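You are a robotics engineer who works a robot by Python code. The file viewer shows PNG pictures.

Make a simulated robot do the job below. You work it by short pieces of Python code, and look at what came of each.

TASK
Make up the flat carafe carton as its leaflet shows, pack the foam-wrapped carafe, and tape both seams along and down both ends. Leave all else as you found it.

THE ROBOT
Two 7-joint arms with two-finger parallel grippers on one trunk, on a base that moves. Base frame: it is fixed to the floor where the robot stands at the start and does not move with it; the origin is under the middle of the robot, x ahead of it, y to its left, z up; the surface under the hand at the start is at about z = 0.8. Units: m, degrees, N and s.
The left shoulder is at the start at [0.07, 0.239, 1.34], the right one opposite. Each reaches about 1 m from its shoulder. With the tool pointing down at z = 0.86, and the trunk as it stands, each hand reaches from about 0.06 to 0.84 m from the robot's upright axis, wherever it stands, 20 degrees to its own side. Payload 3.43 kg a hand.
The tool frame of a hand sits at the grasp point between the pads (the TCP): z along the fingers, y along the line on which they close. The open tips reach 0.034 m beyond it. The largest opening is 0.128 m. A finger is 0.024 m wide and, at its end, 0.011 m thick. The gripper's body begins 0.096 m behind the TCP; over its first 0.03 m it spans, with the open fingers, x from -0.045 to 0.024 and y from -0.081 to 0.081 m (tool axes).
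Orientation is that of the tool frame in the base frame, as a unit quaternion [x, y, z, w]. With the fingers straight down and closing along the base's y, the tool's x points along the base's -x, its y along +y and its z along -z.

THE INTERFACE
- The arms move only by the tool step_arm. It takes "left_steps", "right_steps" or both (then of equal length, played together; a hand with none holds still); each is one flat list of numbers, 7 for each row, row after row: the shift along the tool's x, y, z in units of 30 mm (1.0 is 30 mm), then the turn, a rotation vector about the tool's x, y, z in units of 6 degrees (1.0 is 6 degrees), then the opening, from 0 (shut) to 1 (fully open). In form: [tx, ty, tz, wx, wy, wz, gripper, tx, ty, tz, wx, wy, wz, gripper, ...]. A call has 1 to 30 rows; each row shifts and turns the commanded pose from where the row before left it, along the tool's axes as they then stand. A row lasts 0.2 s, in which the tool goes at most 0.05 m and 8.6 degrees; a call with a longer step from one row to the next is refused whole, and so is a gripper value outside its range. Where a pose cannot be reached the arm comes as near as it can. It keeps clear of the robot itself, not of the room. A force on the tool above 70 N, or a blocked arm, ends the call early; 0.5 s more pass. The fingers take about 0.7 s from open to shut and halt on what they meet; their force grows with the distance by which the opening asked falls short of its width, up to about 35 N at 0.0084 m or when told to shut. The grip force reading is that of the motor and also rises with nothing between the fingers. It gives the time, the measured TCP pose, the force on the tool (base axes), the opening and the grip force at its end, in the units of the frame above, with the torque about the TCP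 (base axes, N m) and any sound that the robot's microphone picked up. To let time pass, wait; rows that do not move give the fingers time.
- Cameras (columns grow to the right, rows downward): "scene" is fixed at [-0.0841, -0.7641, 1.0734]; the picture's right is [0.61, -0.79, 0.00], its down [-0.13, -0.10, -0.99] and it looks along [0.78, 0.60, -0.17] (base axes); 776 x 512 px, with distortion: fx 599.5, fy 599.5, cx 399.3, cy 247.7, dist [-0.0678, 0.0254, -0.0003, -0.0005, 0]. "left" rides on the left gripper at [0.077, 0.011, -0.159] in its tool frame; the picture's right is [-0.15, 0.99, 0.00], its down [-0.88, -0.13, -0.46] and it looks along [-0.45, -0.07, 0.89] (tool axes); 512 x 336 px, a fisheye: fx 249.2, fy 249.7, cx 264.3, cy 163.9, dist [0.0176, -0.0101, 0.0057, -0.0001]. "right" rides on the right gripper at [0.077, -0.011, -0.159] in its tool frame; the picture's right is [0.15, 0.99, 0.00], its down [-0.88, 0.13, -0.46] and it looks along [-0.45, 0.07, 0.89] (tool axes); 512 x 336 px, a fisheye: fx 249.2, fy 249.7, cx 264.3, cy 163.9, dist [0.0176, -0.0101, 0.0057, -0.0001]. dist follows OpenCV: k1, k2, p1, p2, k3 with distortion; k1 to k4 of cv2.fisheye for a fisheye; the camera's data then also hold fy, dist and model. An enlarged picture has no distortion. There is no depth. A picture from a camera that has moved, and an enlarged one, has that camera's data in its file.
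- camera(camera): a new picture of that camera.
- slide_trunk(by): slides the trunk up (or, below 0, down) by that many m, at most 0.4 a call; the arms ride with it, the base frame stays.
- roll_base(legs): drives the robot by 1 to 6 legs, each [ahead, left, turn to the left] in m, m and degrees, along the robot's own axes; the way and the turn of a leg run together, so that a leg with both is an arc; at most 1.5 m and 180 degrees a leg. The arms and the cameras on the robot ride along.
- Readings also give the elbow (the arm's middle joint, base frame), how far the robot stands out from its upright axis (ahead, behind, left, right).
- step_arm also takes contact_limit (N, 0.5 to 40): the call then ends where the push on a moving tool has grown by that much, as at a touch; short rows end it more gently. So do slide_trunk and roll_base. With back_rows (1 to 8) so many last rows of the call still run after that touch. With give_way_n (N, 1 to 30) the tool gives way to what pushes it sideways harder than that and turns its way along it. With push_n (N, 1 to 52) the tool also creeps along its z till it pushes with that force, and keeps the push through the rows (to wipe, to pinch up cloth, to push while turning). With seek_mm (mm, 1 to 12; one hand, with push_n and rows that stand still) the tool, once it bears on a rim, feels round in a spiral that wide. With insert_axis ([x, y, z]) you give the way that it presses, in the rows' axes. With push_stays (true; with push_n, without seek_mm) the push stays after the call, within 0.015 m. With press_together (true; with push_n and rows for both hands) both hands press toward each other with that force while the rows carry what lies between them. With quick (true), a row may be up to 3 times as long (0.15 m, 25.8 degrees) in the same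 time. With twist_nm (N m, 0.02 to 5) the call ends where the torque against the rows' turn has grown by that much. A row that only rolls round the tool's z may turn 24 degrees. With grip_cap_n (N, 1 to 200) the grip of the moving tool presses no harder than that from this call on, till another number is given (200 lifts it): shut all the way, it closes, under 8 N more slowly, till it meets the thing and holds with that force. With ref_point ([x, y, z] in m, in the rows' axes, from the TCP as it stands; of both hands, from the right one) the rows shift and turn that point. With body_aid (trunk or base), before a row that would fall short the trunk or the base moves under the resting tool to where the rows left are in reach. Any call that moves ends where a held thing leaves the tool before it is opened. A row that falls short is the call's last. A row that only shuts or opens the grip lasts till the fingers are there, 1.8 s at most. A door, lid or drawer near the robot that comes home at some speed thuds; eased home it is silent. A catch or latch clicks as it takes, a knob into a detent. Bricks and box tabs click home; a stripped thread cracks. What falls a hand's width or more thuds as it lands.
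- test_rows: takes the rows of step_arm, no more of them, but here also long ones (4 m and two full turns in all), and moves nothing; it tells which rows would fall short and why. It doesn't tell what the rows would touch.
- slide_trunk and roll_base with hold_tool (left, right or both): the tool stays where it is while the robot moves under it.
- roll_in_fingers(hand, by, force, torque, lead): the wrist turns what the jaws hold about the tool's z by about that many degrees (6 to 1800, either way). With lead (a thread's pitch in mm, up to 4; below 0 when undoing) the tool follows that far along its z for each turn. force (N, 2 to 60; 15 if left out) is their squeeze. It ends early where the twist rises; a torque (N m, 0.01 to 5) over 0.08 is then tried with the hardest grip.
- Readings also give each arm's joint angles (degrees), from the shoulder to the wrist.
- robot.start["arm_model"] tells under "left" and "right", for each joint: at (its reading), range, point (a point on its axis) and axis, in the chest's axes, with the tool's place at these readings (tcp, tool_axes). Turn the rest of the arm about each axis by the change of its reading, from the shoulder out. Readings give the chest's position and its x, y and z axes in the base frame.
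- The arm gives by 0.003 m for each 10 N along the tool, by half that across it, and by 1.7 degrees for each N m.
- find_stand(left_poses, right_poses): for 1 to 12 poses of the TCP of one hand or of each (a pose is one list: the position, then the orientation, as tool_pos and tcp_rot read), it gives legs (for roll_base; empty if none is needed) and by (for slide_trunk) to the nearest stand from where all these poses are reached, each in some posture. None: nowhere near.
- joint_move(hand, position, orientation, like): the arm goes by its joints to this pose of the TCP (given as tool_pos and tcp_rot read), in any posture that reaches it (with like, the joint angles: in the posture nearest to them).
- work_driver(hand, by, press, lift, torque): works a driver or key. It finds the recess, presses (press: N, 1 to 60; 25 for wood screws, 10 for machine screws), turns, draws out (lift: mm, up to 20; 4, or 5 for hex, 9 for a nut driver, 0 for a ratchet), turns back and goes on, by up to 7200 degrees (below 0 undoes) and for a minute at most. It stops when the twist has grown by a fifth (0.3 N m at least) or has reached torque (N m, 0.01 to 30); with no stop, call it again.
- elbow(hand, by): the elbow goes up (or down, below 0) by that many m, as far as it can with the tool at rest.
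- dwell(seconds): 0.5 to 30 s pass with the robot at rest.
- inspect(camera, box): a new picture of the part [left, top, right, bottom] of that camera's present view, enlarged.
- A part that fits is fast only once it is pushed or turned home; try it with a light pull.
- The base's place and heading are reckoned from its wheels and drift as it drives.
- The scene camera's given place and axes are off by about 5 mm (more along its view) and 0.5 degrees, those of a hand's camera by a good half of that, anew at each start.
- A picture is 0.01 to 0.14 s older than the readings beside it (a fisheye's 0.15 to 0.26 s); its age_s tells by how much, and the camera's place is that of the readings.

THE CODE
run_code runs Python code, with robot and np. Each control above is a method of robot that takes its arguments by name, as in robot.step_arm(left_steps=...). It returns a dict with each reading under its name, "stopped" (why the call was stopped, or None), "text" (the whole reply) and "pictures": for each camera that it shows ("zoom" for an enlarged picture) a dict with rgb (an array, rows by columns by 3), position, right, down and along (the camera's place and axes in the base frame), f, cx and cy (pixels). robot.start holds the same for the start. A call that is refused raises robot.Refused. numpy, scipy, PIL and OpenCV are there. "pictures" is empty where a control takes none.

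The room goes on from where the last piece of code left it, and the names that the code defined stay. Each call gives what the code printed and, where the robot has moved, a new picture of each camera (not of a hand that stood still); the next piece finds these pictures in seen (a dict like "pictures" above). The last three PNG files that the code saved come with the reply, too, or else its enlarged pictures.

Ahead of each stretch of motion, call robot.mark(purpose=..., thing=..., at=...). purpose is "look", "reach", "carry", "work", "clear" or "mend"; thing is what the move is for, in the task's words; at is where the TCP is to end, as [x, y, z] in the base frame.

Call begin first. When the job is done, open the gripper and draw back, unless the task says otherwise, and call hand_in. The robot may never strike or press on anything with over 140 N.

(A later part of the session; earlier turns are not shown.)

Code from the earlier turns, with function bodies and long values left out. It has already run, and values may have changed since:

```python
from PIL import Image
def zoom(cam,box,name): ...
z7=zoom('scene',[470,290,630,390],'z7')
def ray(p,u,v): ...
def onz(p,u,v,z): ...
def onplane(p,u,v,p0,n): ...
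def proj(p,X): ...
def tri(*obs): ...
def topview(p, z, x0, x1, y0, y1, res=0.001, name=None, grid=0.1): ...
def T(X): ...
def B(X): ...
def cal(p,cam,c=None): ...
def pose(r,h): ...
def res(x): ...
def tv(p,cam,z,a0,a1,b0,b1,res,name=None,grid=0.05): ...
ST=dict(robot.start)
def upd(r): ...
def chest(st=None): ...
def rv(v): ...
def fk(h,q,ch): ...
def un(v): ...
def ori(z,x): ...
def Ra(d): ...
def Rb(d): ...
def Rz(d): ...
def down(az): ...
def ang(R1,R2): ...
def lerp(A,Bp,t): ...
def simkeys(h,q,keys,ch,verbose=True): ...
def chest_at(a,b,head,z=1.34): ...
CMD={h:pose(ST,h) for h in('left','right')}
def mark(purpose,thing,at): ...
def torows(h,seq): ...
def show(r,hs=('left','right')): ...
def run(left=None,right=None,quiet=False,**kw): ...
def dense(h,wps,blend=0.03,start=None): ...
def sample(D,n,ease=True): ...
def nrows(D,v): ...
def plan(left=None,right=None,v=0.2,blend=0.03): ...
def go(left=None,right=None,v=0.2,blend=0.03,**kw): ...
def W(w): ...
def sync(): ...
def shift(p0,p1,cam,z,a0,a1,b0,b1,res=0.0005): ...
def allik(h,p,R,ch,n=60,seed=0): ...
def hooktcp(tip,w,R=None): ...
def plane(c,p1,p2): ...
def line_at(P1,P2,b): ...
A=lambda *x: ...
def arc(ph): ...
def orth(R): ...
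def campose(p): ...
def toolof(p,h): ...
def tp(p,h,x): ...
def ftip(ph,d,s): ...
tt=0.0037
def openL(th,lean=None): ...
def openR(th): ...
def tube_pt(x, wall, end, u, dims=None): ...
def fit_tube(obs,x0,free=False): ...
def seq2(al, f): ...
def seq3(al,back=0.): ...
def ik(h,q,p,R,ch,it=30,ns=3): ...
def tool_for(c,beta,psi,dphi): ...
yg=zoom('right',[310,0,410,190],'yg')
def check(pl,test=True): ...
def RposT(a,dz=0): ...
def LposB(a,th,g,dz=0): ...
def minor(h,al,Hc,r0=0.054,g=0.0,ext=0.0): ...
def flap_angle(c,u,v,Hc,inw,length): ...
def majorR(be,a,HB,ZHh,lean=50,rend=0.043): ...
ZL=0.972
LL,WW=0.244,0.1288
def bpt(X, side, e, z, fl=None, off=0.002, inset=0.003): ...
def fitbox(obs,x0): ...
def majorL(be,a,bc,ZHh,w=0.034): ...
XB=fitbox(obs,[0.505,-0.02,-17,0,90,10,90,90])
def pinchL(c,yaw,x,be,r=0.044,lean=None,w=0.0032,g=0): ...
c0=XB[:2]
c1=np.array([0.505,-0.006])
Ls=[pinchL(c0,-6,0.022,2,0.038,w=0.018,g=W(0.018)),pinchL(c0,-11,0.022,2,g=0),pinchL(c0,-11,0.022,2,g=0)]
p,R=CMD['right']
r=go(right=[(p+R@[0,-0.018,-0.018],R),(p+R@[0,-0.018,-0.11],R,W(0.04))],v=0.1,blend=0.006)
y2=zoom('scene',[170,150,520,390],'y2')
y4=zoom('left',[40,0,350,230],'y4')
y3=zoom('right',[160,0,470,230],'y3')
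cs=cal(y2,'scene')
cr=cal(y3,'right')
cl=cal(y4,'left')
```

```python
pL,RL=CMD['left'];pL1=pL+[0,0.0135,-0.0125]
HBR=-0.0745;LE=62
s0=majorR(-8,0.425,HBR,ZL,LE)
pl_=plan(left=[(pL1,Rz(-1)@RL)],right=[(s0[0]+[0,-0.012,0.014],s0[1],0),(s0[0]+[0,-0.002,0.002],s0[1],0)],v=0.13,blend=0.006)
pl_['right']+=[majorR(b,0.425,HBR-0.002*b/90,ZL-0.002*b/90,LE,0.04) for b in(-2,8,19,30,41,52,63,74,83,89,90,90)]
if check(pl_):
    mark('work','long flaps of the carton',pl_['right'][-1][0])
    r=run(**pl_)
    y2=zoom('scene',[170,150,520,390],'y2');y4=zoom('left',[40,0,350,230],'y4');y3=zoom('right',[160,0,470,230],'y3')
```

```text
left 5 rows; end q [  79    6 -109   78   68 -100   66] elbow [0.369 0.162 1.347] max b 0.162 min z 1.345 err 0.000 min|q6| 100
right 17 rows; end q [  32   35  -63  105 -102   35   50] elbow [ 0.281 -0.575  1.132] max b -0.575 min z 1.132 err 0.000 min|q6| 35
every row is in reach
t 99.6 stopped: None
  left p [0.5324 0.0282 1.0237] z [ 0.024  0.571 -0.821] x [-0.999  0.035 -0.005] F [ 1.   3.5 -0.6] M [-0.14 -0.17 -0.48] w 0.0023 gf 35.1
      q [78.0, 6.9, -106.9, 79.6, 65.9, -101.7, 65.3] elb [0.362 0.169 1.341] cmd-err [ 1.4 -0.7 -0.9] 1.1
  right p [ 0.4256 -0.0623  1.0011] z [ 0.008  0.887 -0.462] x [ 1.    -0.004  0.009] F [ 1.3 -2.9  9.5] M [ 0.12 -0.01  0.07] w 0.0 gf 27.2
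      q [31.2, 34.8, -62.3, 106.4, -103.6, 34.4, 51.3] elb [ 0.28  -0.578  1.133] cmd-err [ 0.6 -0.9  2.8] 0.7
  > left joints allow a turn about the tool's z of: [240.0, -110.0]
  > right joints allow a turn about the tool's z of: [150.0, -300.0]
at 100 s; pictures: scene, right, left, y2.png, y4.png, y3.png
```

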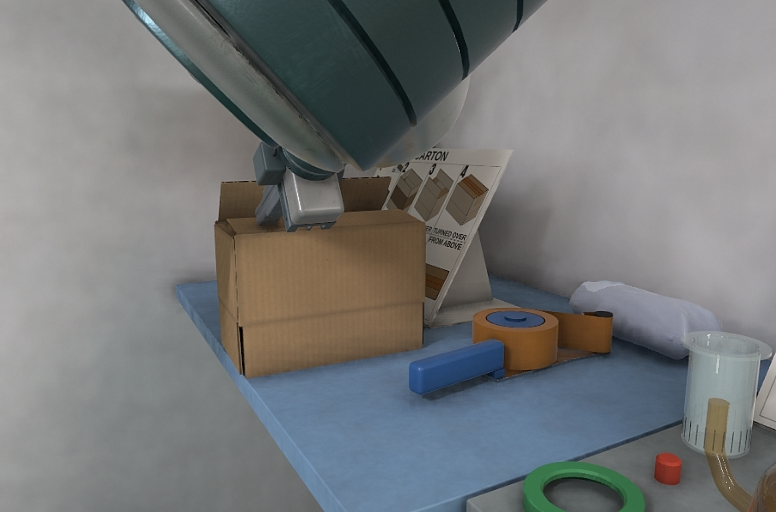

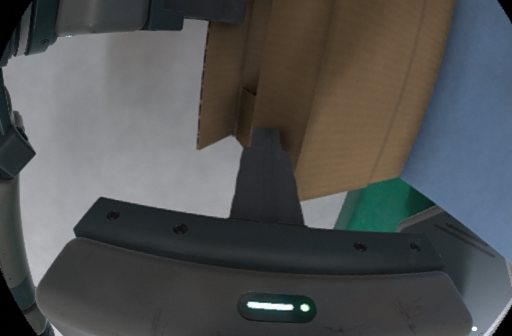

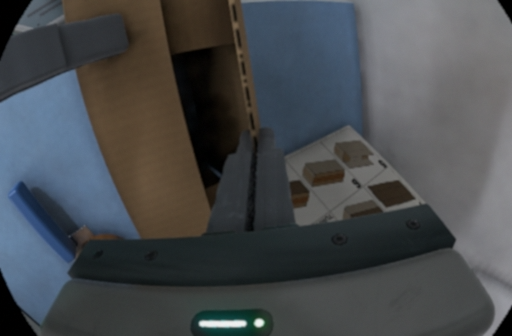

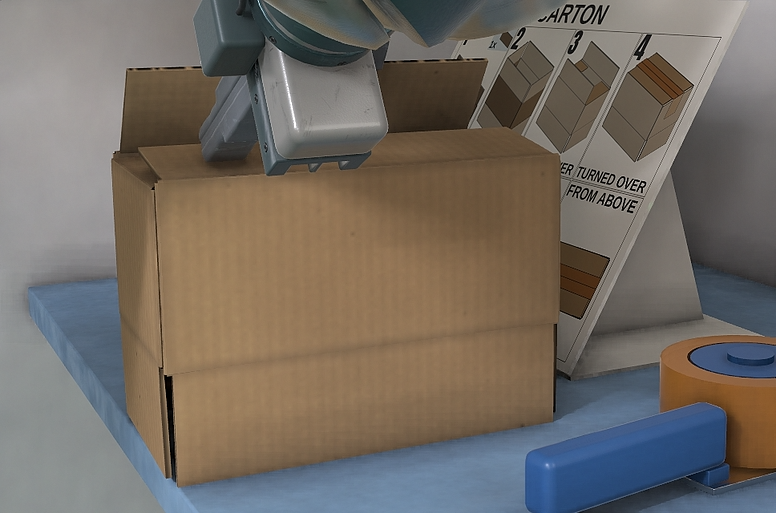

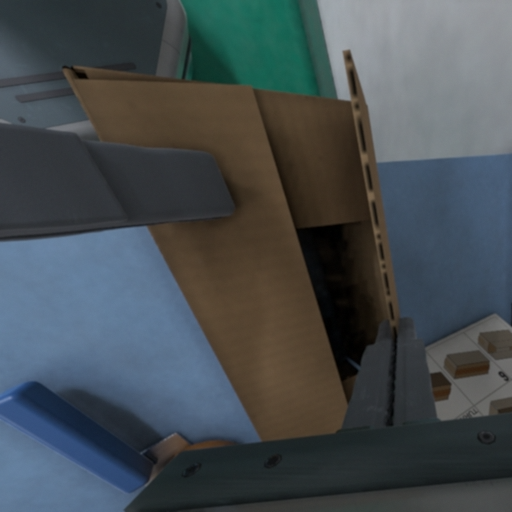

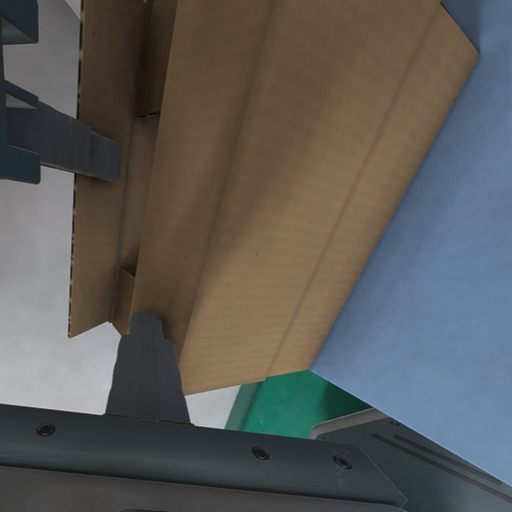

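```python
cs=cal(y2,'scene');cr=cal(y3,'right');cl=cal(y4,'left')
obs=[(cs,126,69,lambda x:bpt(x,'L',-1,ZL,(x[5],.066)),2),(cs,486,60,lambda x:bpt(x,'L',1,ZL,(x[5],.066)),2),(cs,138,148,lambda x:bpt(x,'R',-1,ZL,(x[4],.066),.0037),2),(cs,507,127,lambda x:bpt(x,'R',1,ZL,(x[4],.066),.0037),2),
(cs,160,181,lambda x:bpt(x,'R',-1,ZL),2),(cs,556,153,lambda x:bpt(x,'R',1,ZL),2),(cs,120,151,lambda x:bpt(x,'L',-1,ZL),2),
(cr,70,337,lambda x:bpt(x,'L',-1,ZL,(x[5],.066)),1.5),(cr,108,321,lambda x:bpt(x,'L',-1,ZL),1.5),
(cl,347,51,lambda x:bpt(x,'L',-1,ZL,(x[5],.066)),1.5),(cl,252,85,lambda x:bpt(x,'R',-1,ZL,(x[4],.066),.0037),1.5),(cl,66,68,lambda x:bpt(x,'R',-1,ZL,None,.002,0),1.5)]
XB=fitbox(obs,[0.505,-0.005,0,0,80,35])
print(tri((cs,126,69),(cr,70,337),(cl,347,51)),tri((cs,138,148),(cl,252,85)),tri((cs,120,151),(cr,108,321)),tri((cs,156,183),(cl,66,68)))
pr,Rr=pose(ST,'right');e=pr+Rr@[0,0.010,0.0335];print(e,Rz(-XB[2])@(e-[XB[0],XB[1],0]))
pl,Rl=pose(ST,'left');e2=pl+Rl@[0,0.0016,0.034];print(e2,Rz(-XB[2])@(e2-[XB[0],XB[1],0]))
```

```text
[ 0.5067 -0.0027 -3.0663  0.9645 83.4408 34.7233] res [ 0.2 -0.7  1.6 -1.7 -1.4 -0.5 -1.2 -0.5 -0.4  0.5 -1.6  0.8  0.3  1.  -3.3  1.5 -0.3 -0.9 -0.6 -0.2  3.1  1.6 -0.7  0.4]
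(array([0.3906, 0.0336, 1.0247]), [0.0017, 0.0025, 0.0012]) (array([0.3871, 0.0023, 0.9833]), [0.001, 0.001]) (array([0.3919, 0.067 , 0.9731]), [0.0006, 0.0006]) (array([ 0.3808, -0.0622,  0.9718]), [0.0008, 0.0008])
[ 0.4259 -0.0372  0.9767] [-0.0789 -0.0388  0.9767]
[0.5333 0.0489 0.9967] [0.0238 0.053  0.9967]
at 100 s; pictures: none, as the robot has not moved
```

```python
c=XB[:2];yw=XB[2]
Ls=[]
for lam in(30,23,15,7,0):
    w=0.0045+0.046*np.sin(np.radians(35-lam));w=max(w,0.0125);Ls.append(pinchL(c,yw,0.023,37+(35-lam)*0.2,0.0255,lam,w,W(w)))
for b,w in((52,0.048),(61,0.064),(70,0.074),(80,0.074),(88,0.074),(94,0.074),(94,0.074)):Ls.append(pinchL(c,yw,0.023,b,0.0265,0,w,W(w)))
mark('work','long flaps of the carton',Ls[-1][0])
r=run(left=Ls,right=[(CMD['right'][0]-[0,0,0.002],CMD['right'][1],0)])
y2=zoom('scene',[170,150,520,390],'y2');y4=zoom('left',[120,0,380,240],'y4');y3=zoom('right',[160,0,470,230],'y3')
```

```text
t 102.5 stopped: None
  left p [ 0.5296 -0.0042  1.0141] z [-0.008  0.033 -0.999] x [-0.998  0.056  0.01 ] F [-3.3  4.4 15.7] M [0.72 0.2  0.06] w 0.0741 gf 3.1
      q [73.1, 19.2, -93.4, 85.9, 73.9, -81.9, 55.4] elb [0.33  0.251 1.316] cmd-err [-0.1 -0.9  6.3] 2.0
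  right p [ 0.4253 -0.0629  0.9999] z [ 0.011  0.884 -0.468] x [ 1.    -0.007  0.011] F [ 1.4 -4.5  9.2] M [ 0.08 -0.03 -0.11] w 0.0 gf 27.1
      q [31.2, 34.7, -62.4, 105.9, -103.9, 34.4, 51.3] elb [ 0.276 -0.576  1.135] cmd-err [ 0.3 -1.5  3.6] 0.7
  > left joints allow a turn about the tool's z of: [220.0, -120.0]
  > right joints allow a turn about the tool's z of: [150.0, -300.0]
at 103 s; pictures: scene, left, y2.png, y4.png, y3.png
```

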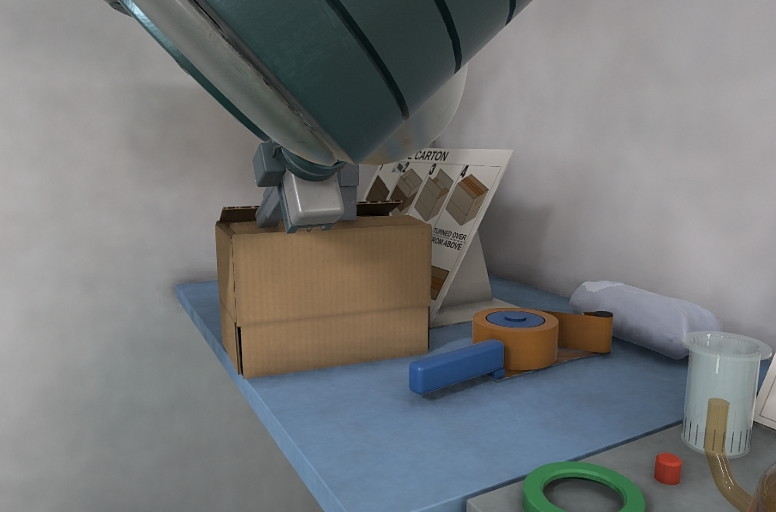

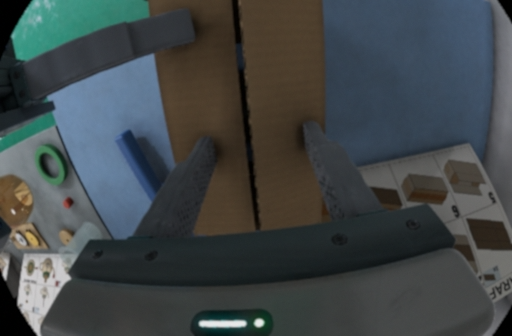

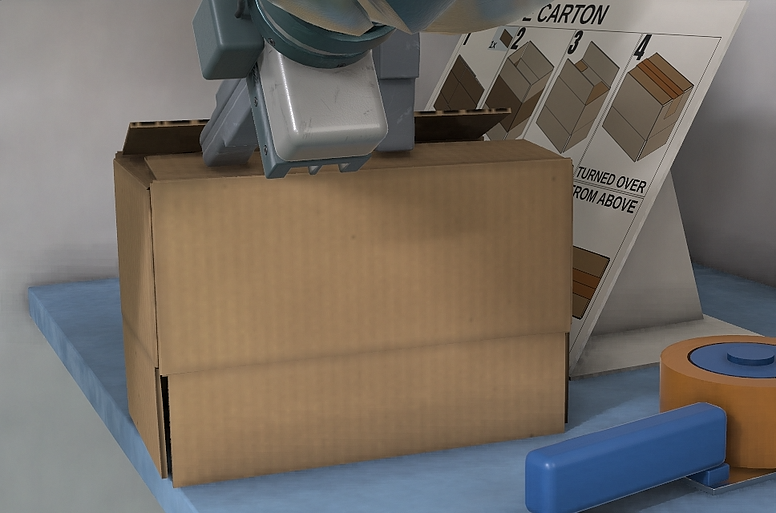

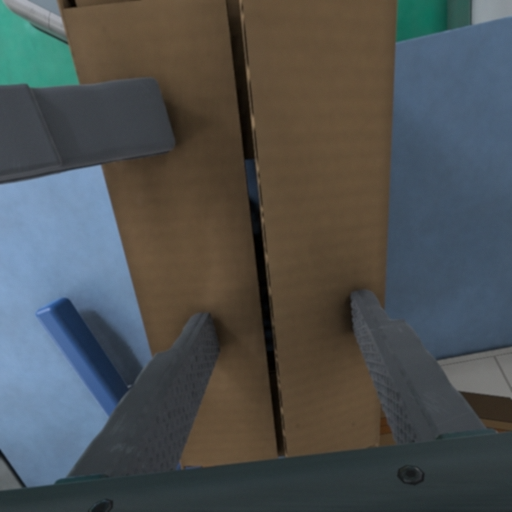

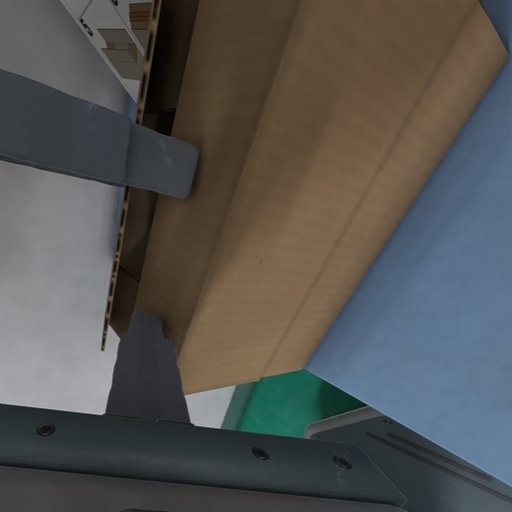

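```python
cs=cal(y2,'scene');cr=cal(y3,'right');cl=cal(y4,'left')
obs=[(cs,129,124,lambda x:bpt(x,'L',-1,ZL,(x[5],.066),.0037),2),(cs,511,109,lambda x:bpt(x,'L',1,ZL,(x[5],.066),.0037),2),(cs,145,158,lambda x:bpt(x,'R',-1,ZL,(x[4],.066),.0037),2),(cs,522,139,lambda x:bpt(x,'R',1,ZL,(x[4],.066),.0037),2),
(cs,155,180,lambda x:bpt(x,'R',-1,ZL),2),(cs,568,159,lambda x:bpt(x,'R',1,ZL),2),(cs,123,152,lambda x:bpt(x,'L',-1,ZL),2),
(cr,103,350,lambda x:bpt(x,'L',-1,ZL,(x[5],.066)),1.5),(cl,61,9,lambda x:bpt(x,'R',-1,ZL,None,.002,0.003),1.5),(cl,379,447,lambda x:bpt(x,'L',1,ZL,None,.002,0.003),3)]
XB=fitbox(obs,[0.505,-0.01,-7,0,85,72])
pL,RL=CMD['left'];tipc=pL+RL[:,2]*0.034;RL2=Rz(-2)@Ra(-2.5)@RL
pL2=tipc+[-0.001,0.001,-0.0065]-RL2[:,2]*0.034
cg=cal(yg,'right')
h1=onz(cg,241,316,0.845);h2=onz(cg,217,496,0.845);GY=np.degrees(np.arctan2(*(h1-h2)[[1,0]]));print(h1,h2,GY)
ug=un(h1-h2);GP=h1-ug*0.024;GP[2]=0.84
print(GP)
pR,RR=CMD['right']
mark('work','long flaps of the carton',pL2)
r=go(left=[(pL2,RL2)],v=0.04,quiet=True)
pl_=plan(right=[(pR+[0,-0.012,0.03],RR),([0.52,-0.19,1.04],Ra(20)@down(4),W(0.05)),(GP+[0,0,0.085],down(GY))],v=0.2,blend=0.025)
if check(pl_):
    mark('reach','tape gun',GP)
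    r=run(**pl_);show(r,('left',))
    y2=zoom('scene',[170,150,520,390],'y2');y3=zoom('right',[170,0,350,200],'y3');y4=zoom('left',[120,0,380,240],'y4')
```

```text
[ 0.5062 -0.0122 -7.4194 -2.7969 89.4082 71.0922] res [ 0.8 -0.4  0.7 -0.8 -0.5  0.1  0.2 -0.1  1.8  1.1 -1.1 -0.3 -0.2  0.5  1.1  1.9  0.7 -0.2 -1.1 -2.1]
[ 0.6507 -0.2033  0.845 ] [ 0.5265 -0.2229  0.845 ] 8.97890173202866
[ 0.627 -0.207  0.84 ]
right 13 rows; end q [  60   21  -80   66 -115   78   46] elbow [ 0.414 -0.457  1.243] max b -0.457 min z 1.140 err 0.000 min|q6| 36
every row is in reach
t 107.3 stopped: None
  right p [ 0.6258 -0.2068  0.9254] z [ 0.002  0.001 -1.   ] x [0.988 0.152 0.002] F [-0.8  0.1 -0.6] M [-0.02 -0.02  0.01] w 0.0498 gf 0.0
      q [60.0, 22.1, -78.9, 68.6, -115.8, 79.1, 47.5] elb [ 0.413 -0.462  1.241] cmd-err [-1.2  0.2  0.4] 0.3
  > right joints allow a turn about the tool's z of: [150.0, -220.0]
t 107.3 stopped: None
  left p [ 0.5276 -0.0041  1.0099] z [-0.002 -0.029 -1.   ] x [-0.996  0.086 -0.001] F [-4.3 -0.3 19.7] M [0.34 0.1  0.22] w 0.0733 gf 0.1
      q [72.7, 20.9, -93.2, 86.7, 75.2, -78.7, 52.8] elb [0.324 0.265 1.313] cmd-err [-1.1 -3.3  8.6] 0.9
  > right joints allow a turn about the tool's z of: [150.0, -220.0]
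at 107 s; pictures: scene, right, left, y2.png, y3.png, y4.png
```

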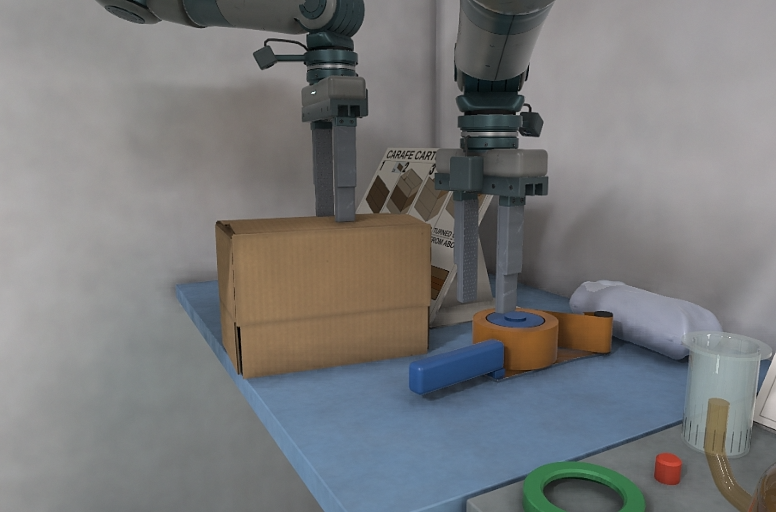

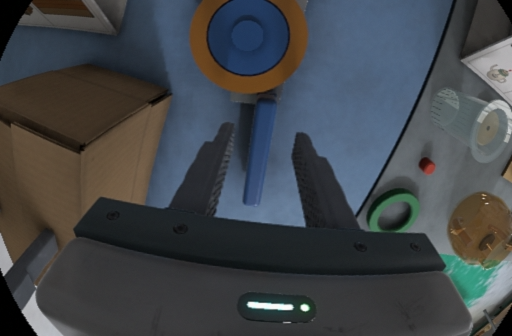

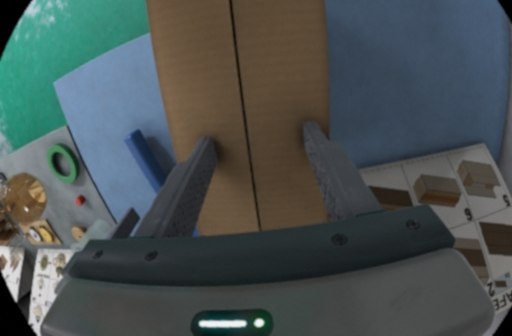

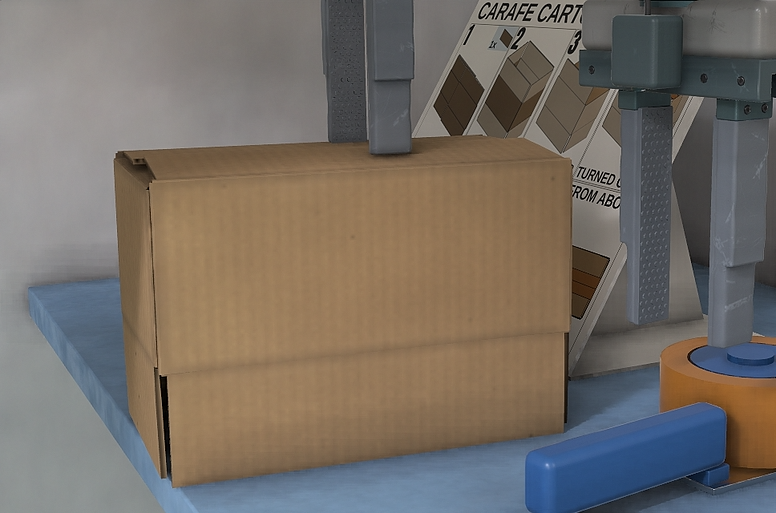

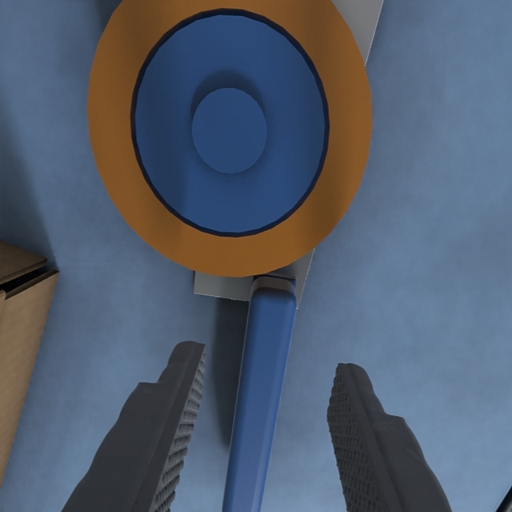

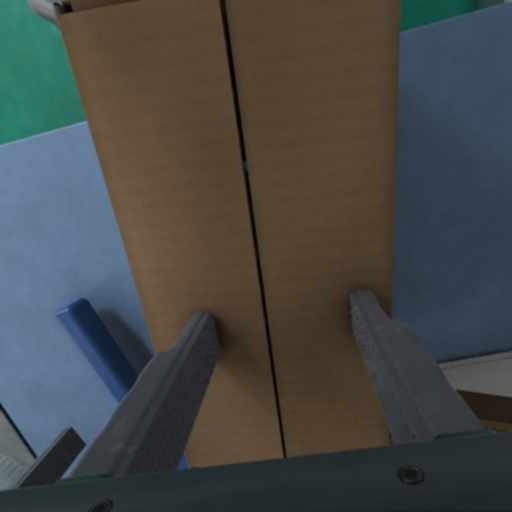

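```python
y5=zoom('right',[0,50,190,200],'y5')
A_=tv(y4,'left',0.9757,0.36,0.66,-0.11,0.09,0.0004,grid=0.05);B_=tv(y3,'right',0.845,0.5,0.8,-0.26,-0.1,0.0004,grid=0.02)
Image.fromarray(np.hstack([np.array(A_)[:750],np.array(B_)[:750]])).save('gun.png')
cl=cal(y4,'left');cs=cal(y2,'scene')
s1=onz(cl,222,0,0.9757);s2=onz(cl,283,457,0.9757);print(s1,s2,np.degrees(np.arctan2(*(s2-s1)[[1,0]])))
y6=zoom('scene',[200,200,290,260],'y6')
```

```text
[0.394  0.0025 0.9757] [ 0.6219 -0.0283  0.9757] -7.707318578319054
at 107 s; pictures: y5.png, gun.png, y6.png
```

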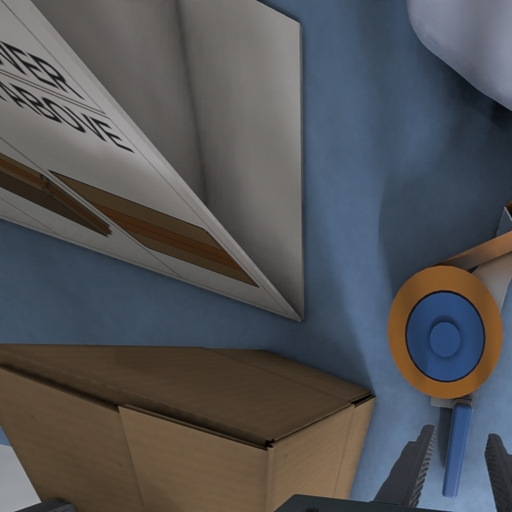

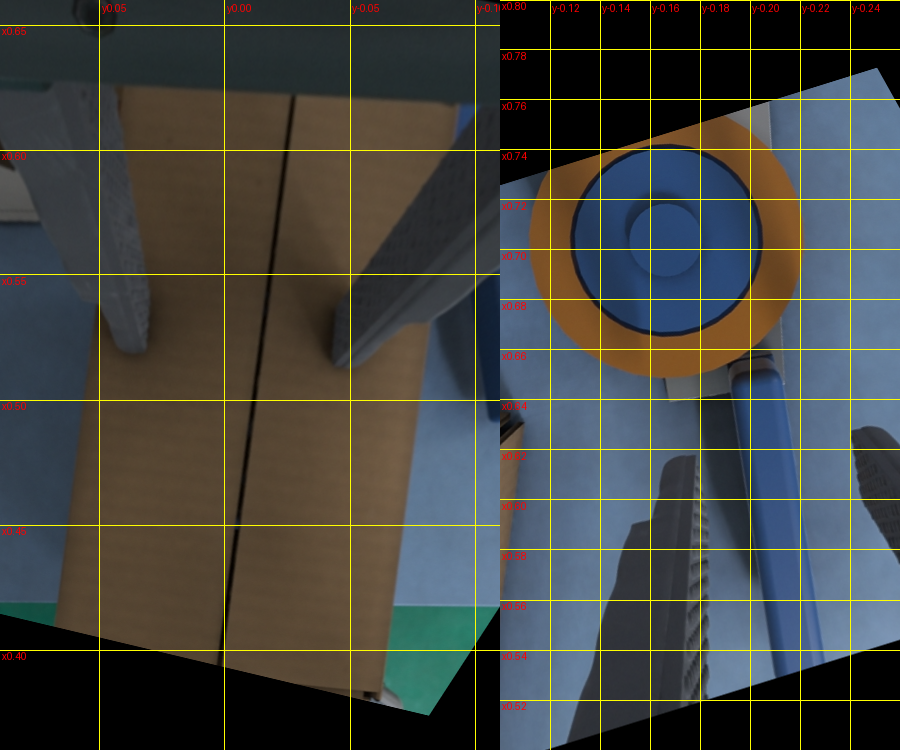

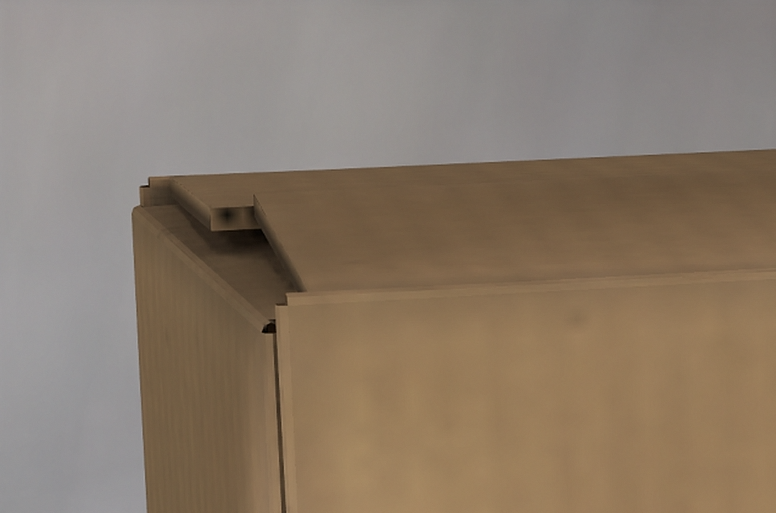

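```python
pL,RL=CMD['left'];piv=pL+RL@[0,-0.041,0.034];Rw=Rz(-5.5)
GP=h1-ug*0.019+[0.0005,0.0007,0];GP[2]=0.843;GY=9.0;RG=down(GY)
mark('reach','tape gun',GP)
pl_=plan(left=[(piv+Rw@(pL-piv),Rw@RL)],right=[(GP,RG,W(0.04))],v=0.1)
pl_['right']+=[(GP,RG,0)]*2
r=run(**pl_)
GUN_PICK=pose(ST,'right')
y3=zoom('right',[170,0,350,200],'y3');y7=zoom('scene',[470,290,630,390],'y7');y6=zoom('scene',[200,200,290,260],'y6')
```

```text
t 109.6 stopped: None
  left p [ 0.5321 -0.0031  1.0093] z [-0.007 -0.031 -0.999] x [-0.984  0.178  0.001] F [-5.8  1.7 17.3] M [0.32 0.09 0.29] w 0.0735 gf 0.1
      q [73.0, 20.6, -93.3, 85.7, 75.8, -78.5, 46.5] elb [0.32  0.266 1.317] cmd-err [-0.7 -1.8  8. ] 0.8
  right p [ 0.6314 -0.2047  0.8435] z [ 0.002 -0.001 -1.   ] x [0.988 0.152 0.002] F [-1.1 -1.   0.9] M [ 0.08 -0.16 -0.06] w 0.0218 gf 34.9
      q [55.7, 16.3, -80.1, 53.6, -117.2, 70.5, 40.4] elb [ 0.4   -0.424  1.205] cmd-err [-1.   0.9  0.5] 0.3
  > left joints allow a turn about the tool's z of: [210.0, -130.0]
  > right joints allow a turn about the tool's z of: [140.0, -210.0]
at 110 s; pictures: scene, right, left, y3.png, y7.png, y6.png
```

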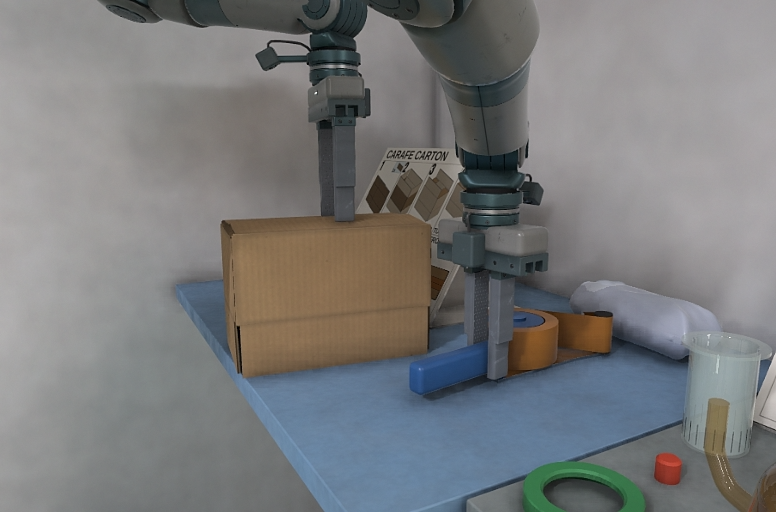

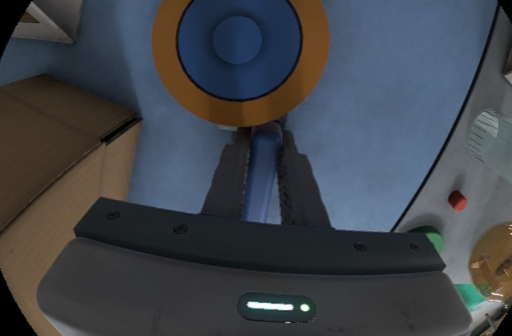

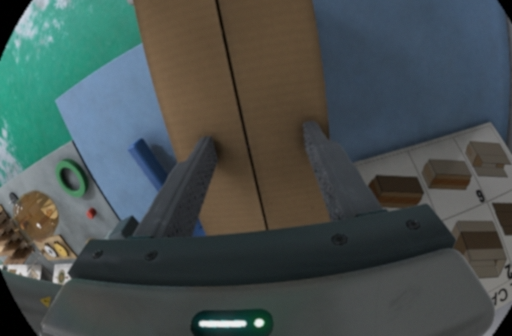

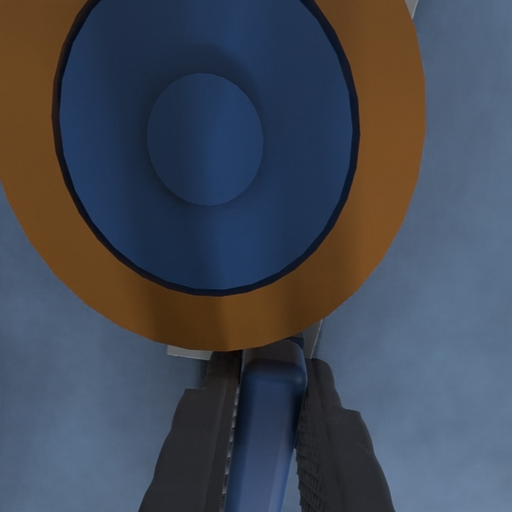

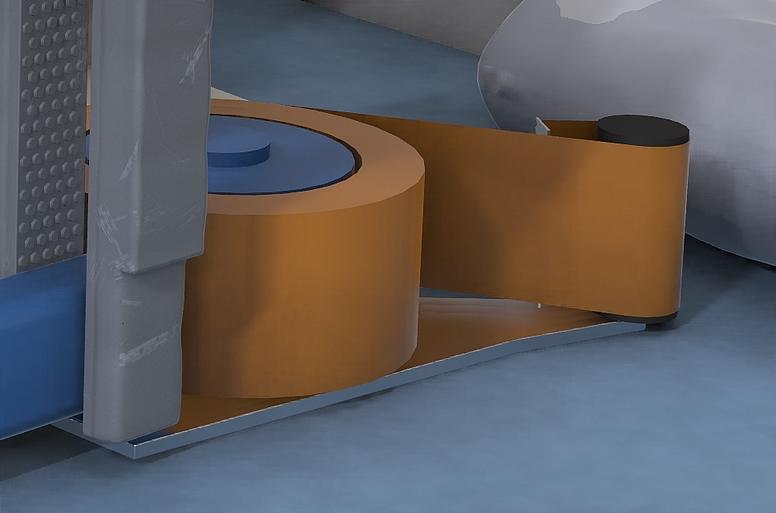

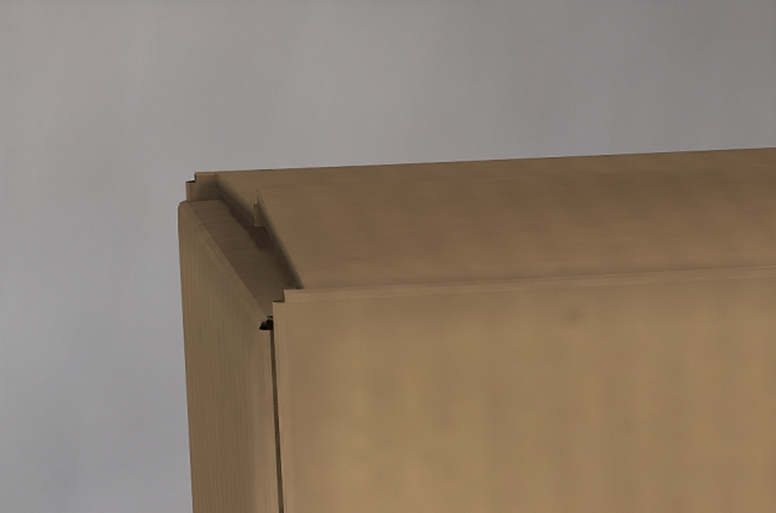

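```python
pr,Rr=pose(ST,'right');c7=cal(y7,'scene')
rt=onz(c7,643,129,0.8541);bt=onz(c7,538,118,0.8537);print(rt,bt,Rr.T@(rt-pr),Rr.T@(bt-pr), onz(cal(z7,'scene'),643,131,0.8541),Rr.T@(onz(cal(y3,'right'),205,139,0.8573)-pr))
print(tri((c7,538,118),(cal(yg,'right'),303,21)),tri((c7,643,129),(cal(yg,'right'),358,-1)))
RLR=np.array([0.184,0.035,0.016])
BX=np.array([0.5094,-0.0131]);BY=-7.7;ZT=0.9765
def gunpose(x,z,lean,y=0.):
    t=np.radians(lean);R=Rz(BY)@ori([0,1,0],[np.sin(t),0,-np.cos(t)])
    return (np.r_[BX,0]+Rz(BY)@np.array([x,y,z])-R@RLR,R,0)
XE=0.1257
g0=gunpose(XE+0.012+0.012,ZT-0.048,-5)
pl_=plan(right=[(GP+[0,-0.005,0.10],RG),(np.array([0.67,-0.2,1.07]),lerp((GP,RG),g0,0.55)[1]),gunpose(XE+0.03,ZT-0.04,-5,-0.07),g0],v=0.17,blend=0.03)
def gunpts(p,R):
    pts=[[0.196,0.035,z] for z in(-0.012,0.044)]+[[-0.11,0,z] for z in(0,0.033)]+[[0.08+0.053*np.cos(t),-0.026+0.053*np.sin(t),z] for t in np.arange(0,6.28,0.4) for z in(-0.012,0.044)]
    return p+np.array(pts)@R.T
def clear_gun(seq):
    dl=[];db=[]
    for p,R,_ in seq:
        P=gunpts(p,R)
        dl.append(np.max([(0.679+(P[:,2]-0.803)*0.575-P[:,0])*0.867,-0.007-P[:,1],P[:,2]-1.065],0).min())
        Q=(P-np.r_[BX,0])@Rz(BY);db.append(np.max([np.abs(Q[:,0])-XE,np.abs(Q[:,1])-0.068,Q[:,2]-ZT],0).min())
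    print('leaflet clearance %.3f box %.3f'%(min(dl),min(db)))
clear_gun(pl_['right'])
if check(pl_):
    mark('carry','tape gun',g0[0])
    r=run(**pl_);show(r,('left',))
    y7=zoom('scene',[370,90,560,300],'y7');y3=zoom('right',[50,0,460,20],'y3')
```

```text
[ 0.8165 -0.2104  0.8541] [ 0.801  -0.1874  0.8537] [ 0.1822  0.0338 -0.0101] [ 0.1703  0.0087 -0.0098] [ 0.815  -0.2117  0.8541] [ 0.0785 -0.0258 -0.0137]
(array([ 0.802 , -0.188 ,  0.8541]), [0.0012, 0.0012]) (array([ 0.8139, -0.2123,  0.8548]), [0.0003, 0.0003])
leaflet clearance 0.014 box 0.023
right 30 rows; end q [ 45  13 -35  49 -55  57  90] elbow [ 0.366 -0.418  1.161] max b -0.418 min z 1.158 err 0.000 min|q6| 57
every row is in reach
t 116.1 stopped: None
  right p [ 0.7047 -0.0571  1.1098] z [ 0.137  0.991 -0.002] x [-0.074  0.008 -0.997] F [-1.2  0.6 -4.2] M [-0.06  0.08  0.01] w 0.0218 gf 35.0
      q [44.4, 14.7, -36.4, 52.8, -53.7, 54.5, 90.4] elb [ 0.365 -0.43   1.156] cmd-err [-1.3 -1.2  1.1] 0.8
  > right joints allow a turn about the tool's z of: [120.0, -260.0]
t 116.1 stopped: None
  left p [ 0.5322 -0.0035  1.0093] z [-0.006 -0.033 -0.999] x [-0.983  0.182  0.   ] F [-5.1  0.9 17.5] M [0.3  0.12 0.2 ] w 0.0736 gf 0.6
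      q [73.0, 20.6, -93.3, 85.8, 75.8, -78.5, 46.4] elb [0.322 0.263 1.319] cmd-err [-0.6 -2.2  8. ] 0.6
  > right joints allow a turn about the tool's z of: [120.0, -260.0]
at 116 s; pictures: scene, right, y7.png, y3.png
```

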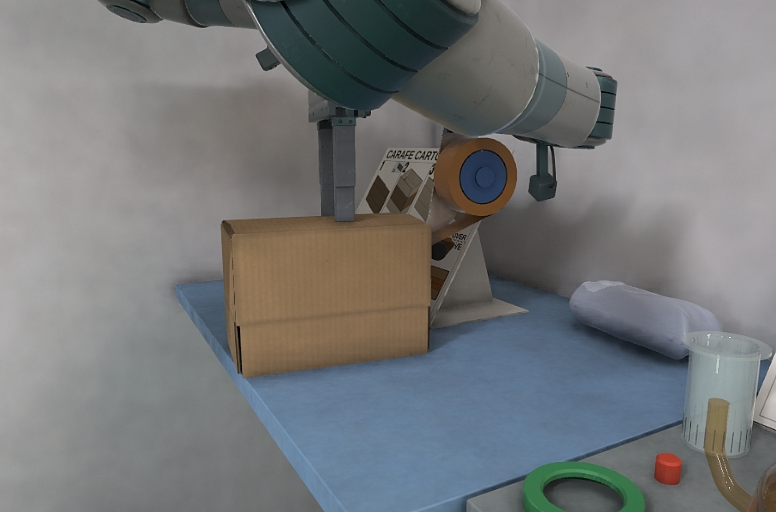

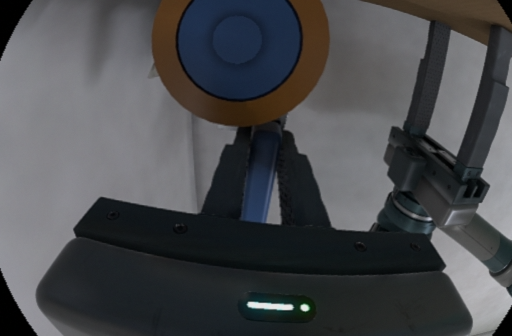

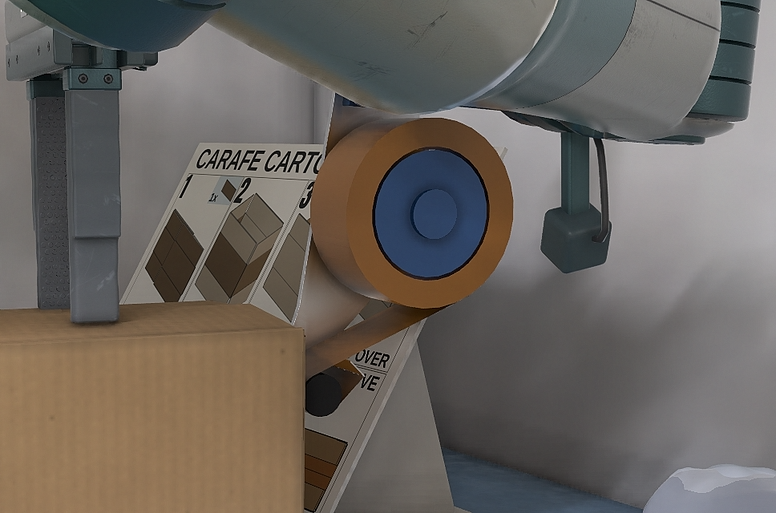

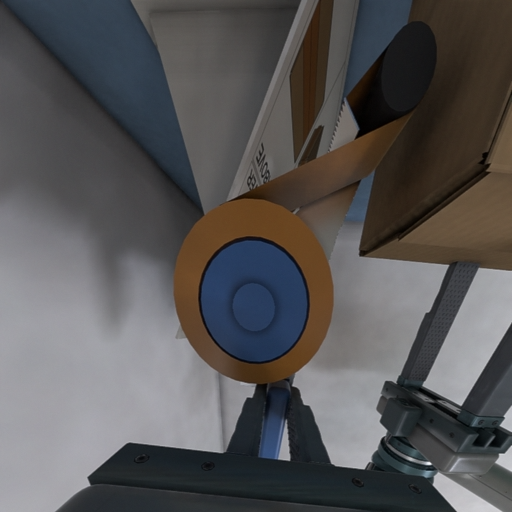

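```python
pr,Rr=pose(ST,'right')
X,e=tri((cal(y7,'scene'),321,394),(cal(y3,'right'),406,72));print(X,e,Rr.T@(X-pr),Rz(-BY)@(X-np.r_[BX,0]))
print('seam end',Rz(-BY)@(onz(cal(y3,'right'),398,239,0.9775)-np.r_[BX,0]),'corner',Rz(-BY)@(tri((cal(y7,'scene'),304,328),(cal(y3,'right'),490,168))[0]-np.r_[BX,0]))
RLR=np.array([0.182,0.0335,0.016])
def rollerpos():
    pr,Rr=pose(ST,'right');c=Rz(-BY)@(pr+Rr@RLR-np.r_[BX,0]);F=Rz(-BY)@(T(ST['right_force'])+[0,0,4.2]);print('  roller',c,'F',F.round(1),'Mz',round(float(Rr[:,2]@T(ST['right_wrist_torque'])),2),'w',ST['right_grip_width'],'| left F',T(ST['left_force']).round(1),pose(ST,'left')[0])
mark('work','tape on the bottom seam',gunpose(XE+0.012,ZT-0.025,-5)[0])
r=go(right=[gunpose(XE+0.012-0.007,ZT-0.050,-5)],v=0.03,quiet=True);rollerpos();print(r['text'].split('\n')[-1],r['stopped'])
ya=zoom('right',[50,0,460,20],'ya')
r=go(right=[gunpose(XE+0.012-0.007,ZT-0.022,-5)],v=0.035);rollerpos()
y7=zoom('scene',[380,170,520,290],'y7');y3=zoom('right',[50,0,460,20],'y3')
```

```text
[ 0.6571 -0.0582  0.9277] [0.0001, 0.0001] [ 0.1851  0.0334 -0.0073] [ 0.1524 -0.0249  0.9277]
seam end [0.1226 0.0015 0.9775] corner [ 0.1239 -0.0631  0.9722]
  roller [ 0.1365 -0.0011  0.926 ] F [ 4.8 -0.1  0.5] Mz -0.73 w 0.0218 | left F [-6.6  1.1 18.7] [ 0.5323 -0.0035  1.0093]
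heard: rip None
t 119.2 stopped: None
  right p [ 0.686  -0.0556  1.1321] z [ 0.141  0.99  -0.001] x [-0.064  0.008 -0.998] F [ 3.8 -0.6 -4.5] M [-0.14 -0.68 -0.15] w 0.0218 gf 35.4
      q [42.6, 17.8, -38.1, 62.9, -55.0, 49.4, 95.8] elb [ 0.354 -0.456  1.151] cmd-err [ 0.5 -2.5 -0.8] 1.4
  > right joints allow a turn about the tool's z of: [130.0, -270.0]
  roller [ 0.1358 -0.0023  0.9526] F [ 3.9 -0.  -0.3] Mz -0.69 w 0.0218 | left F [-7.   0.8 18.8] [ 0.5323 -0.0035  1.0093]
at 119 s; pictures: scene, right, ya.png, y7.png, y3.png
```

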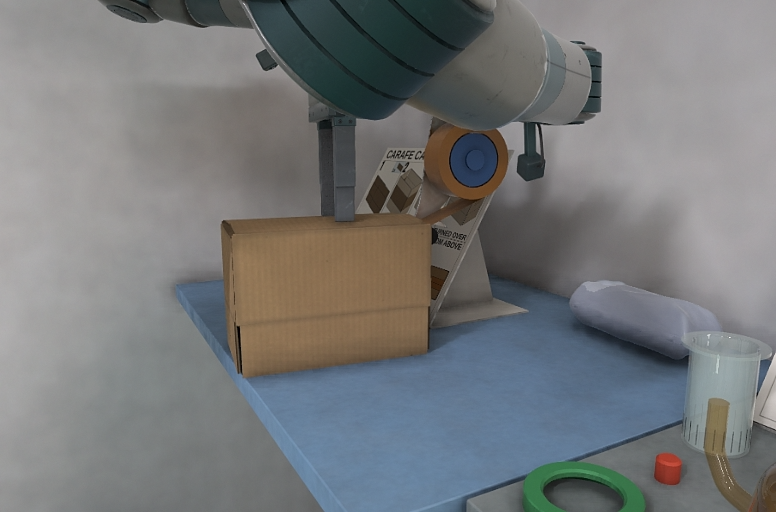

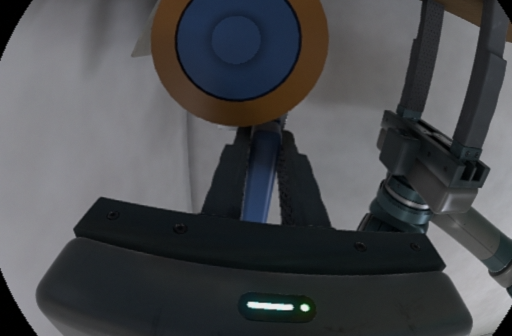

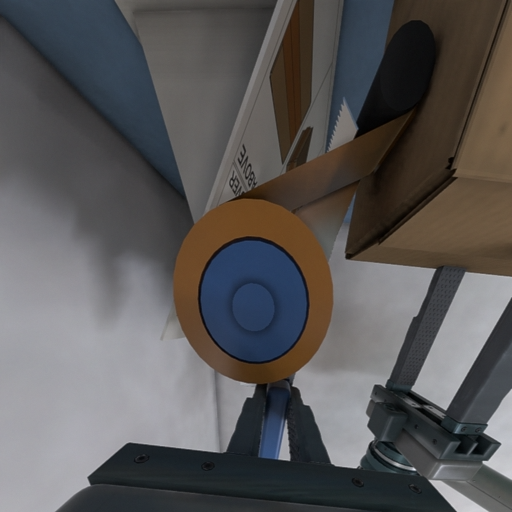

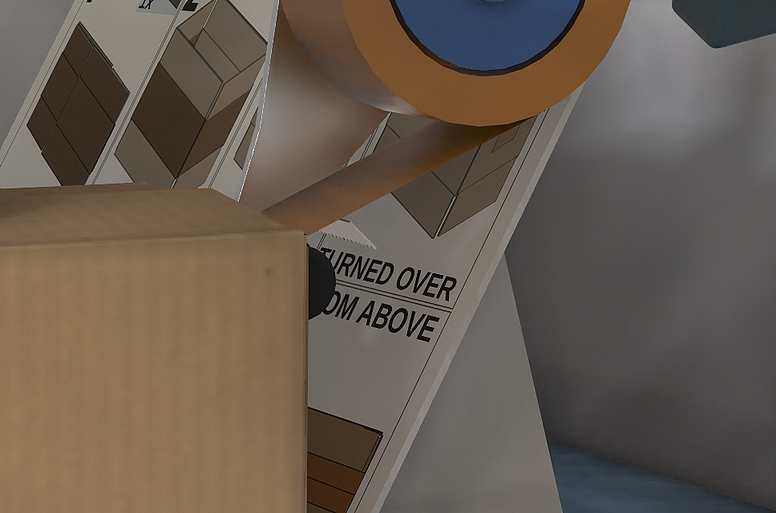

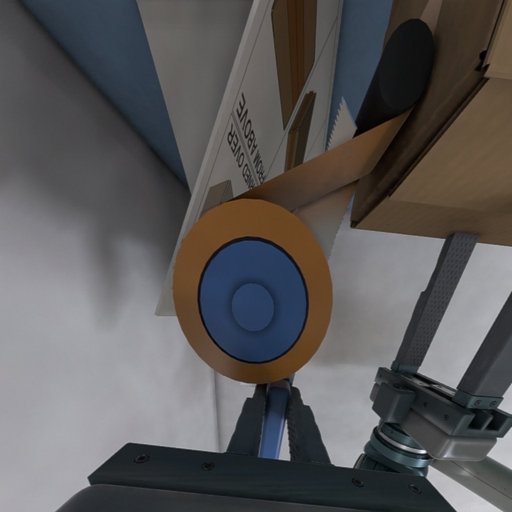

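```python
RLR=np.array([0.183,0.0335,0.017]);YO=0.002
def corner(sg,ph,dx,dz,zt=None):
    zt=ZT if zt is None else zt;t=np.radians(ph)   # ph=0 on the wall, 90 on top
    return sg*(0.1137+(0.0245-dx)*np.cos(t)),zt-0.0115+(0.0245-dz)*np.sin(t)
wps=[gunpose(*corner(1,ph,0.007,0.005),-5,YO) for ph in(0,15,30,45,60,75,90)]+[gunpose(0.088,ZT+0.012-0.0055,-7,YO)]
mark('work','tape on the bottom seam',wps[-1][0])
r=go(right=wps,v=0.045,blend=0.002);rollerpos()
y7=zoom('scene',[340,150,500,260],'y7');y3=zoom('right',[50,0,460,20],'y3');y4=zoom('left',[180,130,340,250],'y4')
```

```text
t 121.6 stopped: None
  right p [ 0.6522 -0.0491  1.1653] z [0.151 0.989 0.006] x [-0.061  0.015 -0.998] F [ 9.3 -1.   5.6] M [-0.13 -1.61 -0.2 ] w 0.0257 gf 34.7
      q [40.2, 21.4, -39.7, 76.1, -59.1, 42.4, 104.9] elb [ 0.342 -0.479  1.144] cmd-err [ 2.6 -1.9  4.7] 3.5
  > right joints allow a turn about the tool's z of: [140.0, -280.0]
  > heard: rip, rip
  roller [0.1017 0.0023 0.9849] F [9.4 0.2 9.8] Mz -1.61 w 0.0257 | left F [-6.2  0.8 17.7] [ 0.5322 -0.0036  1.009 ]
at 122 s; pictures: scene, right, y7.png, y3.png, y4.png
```

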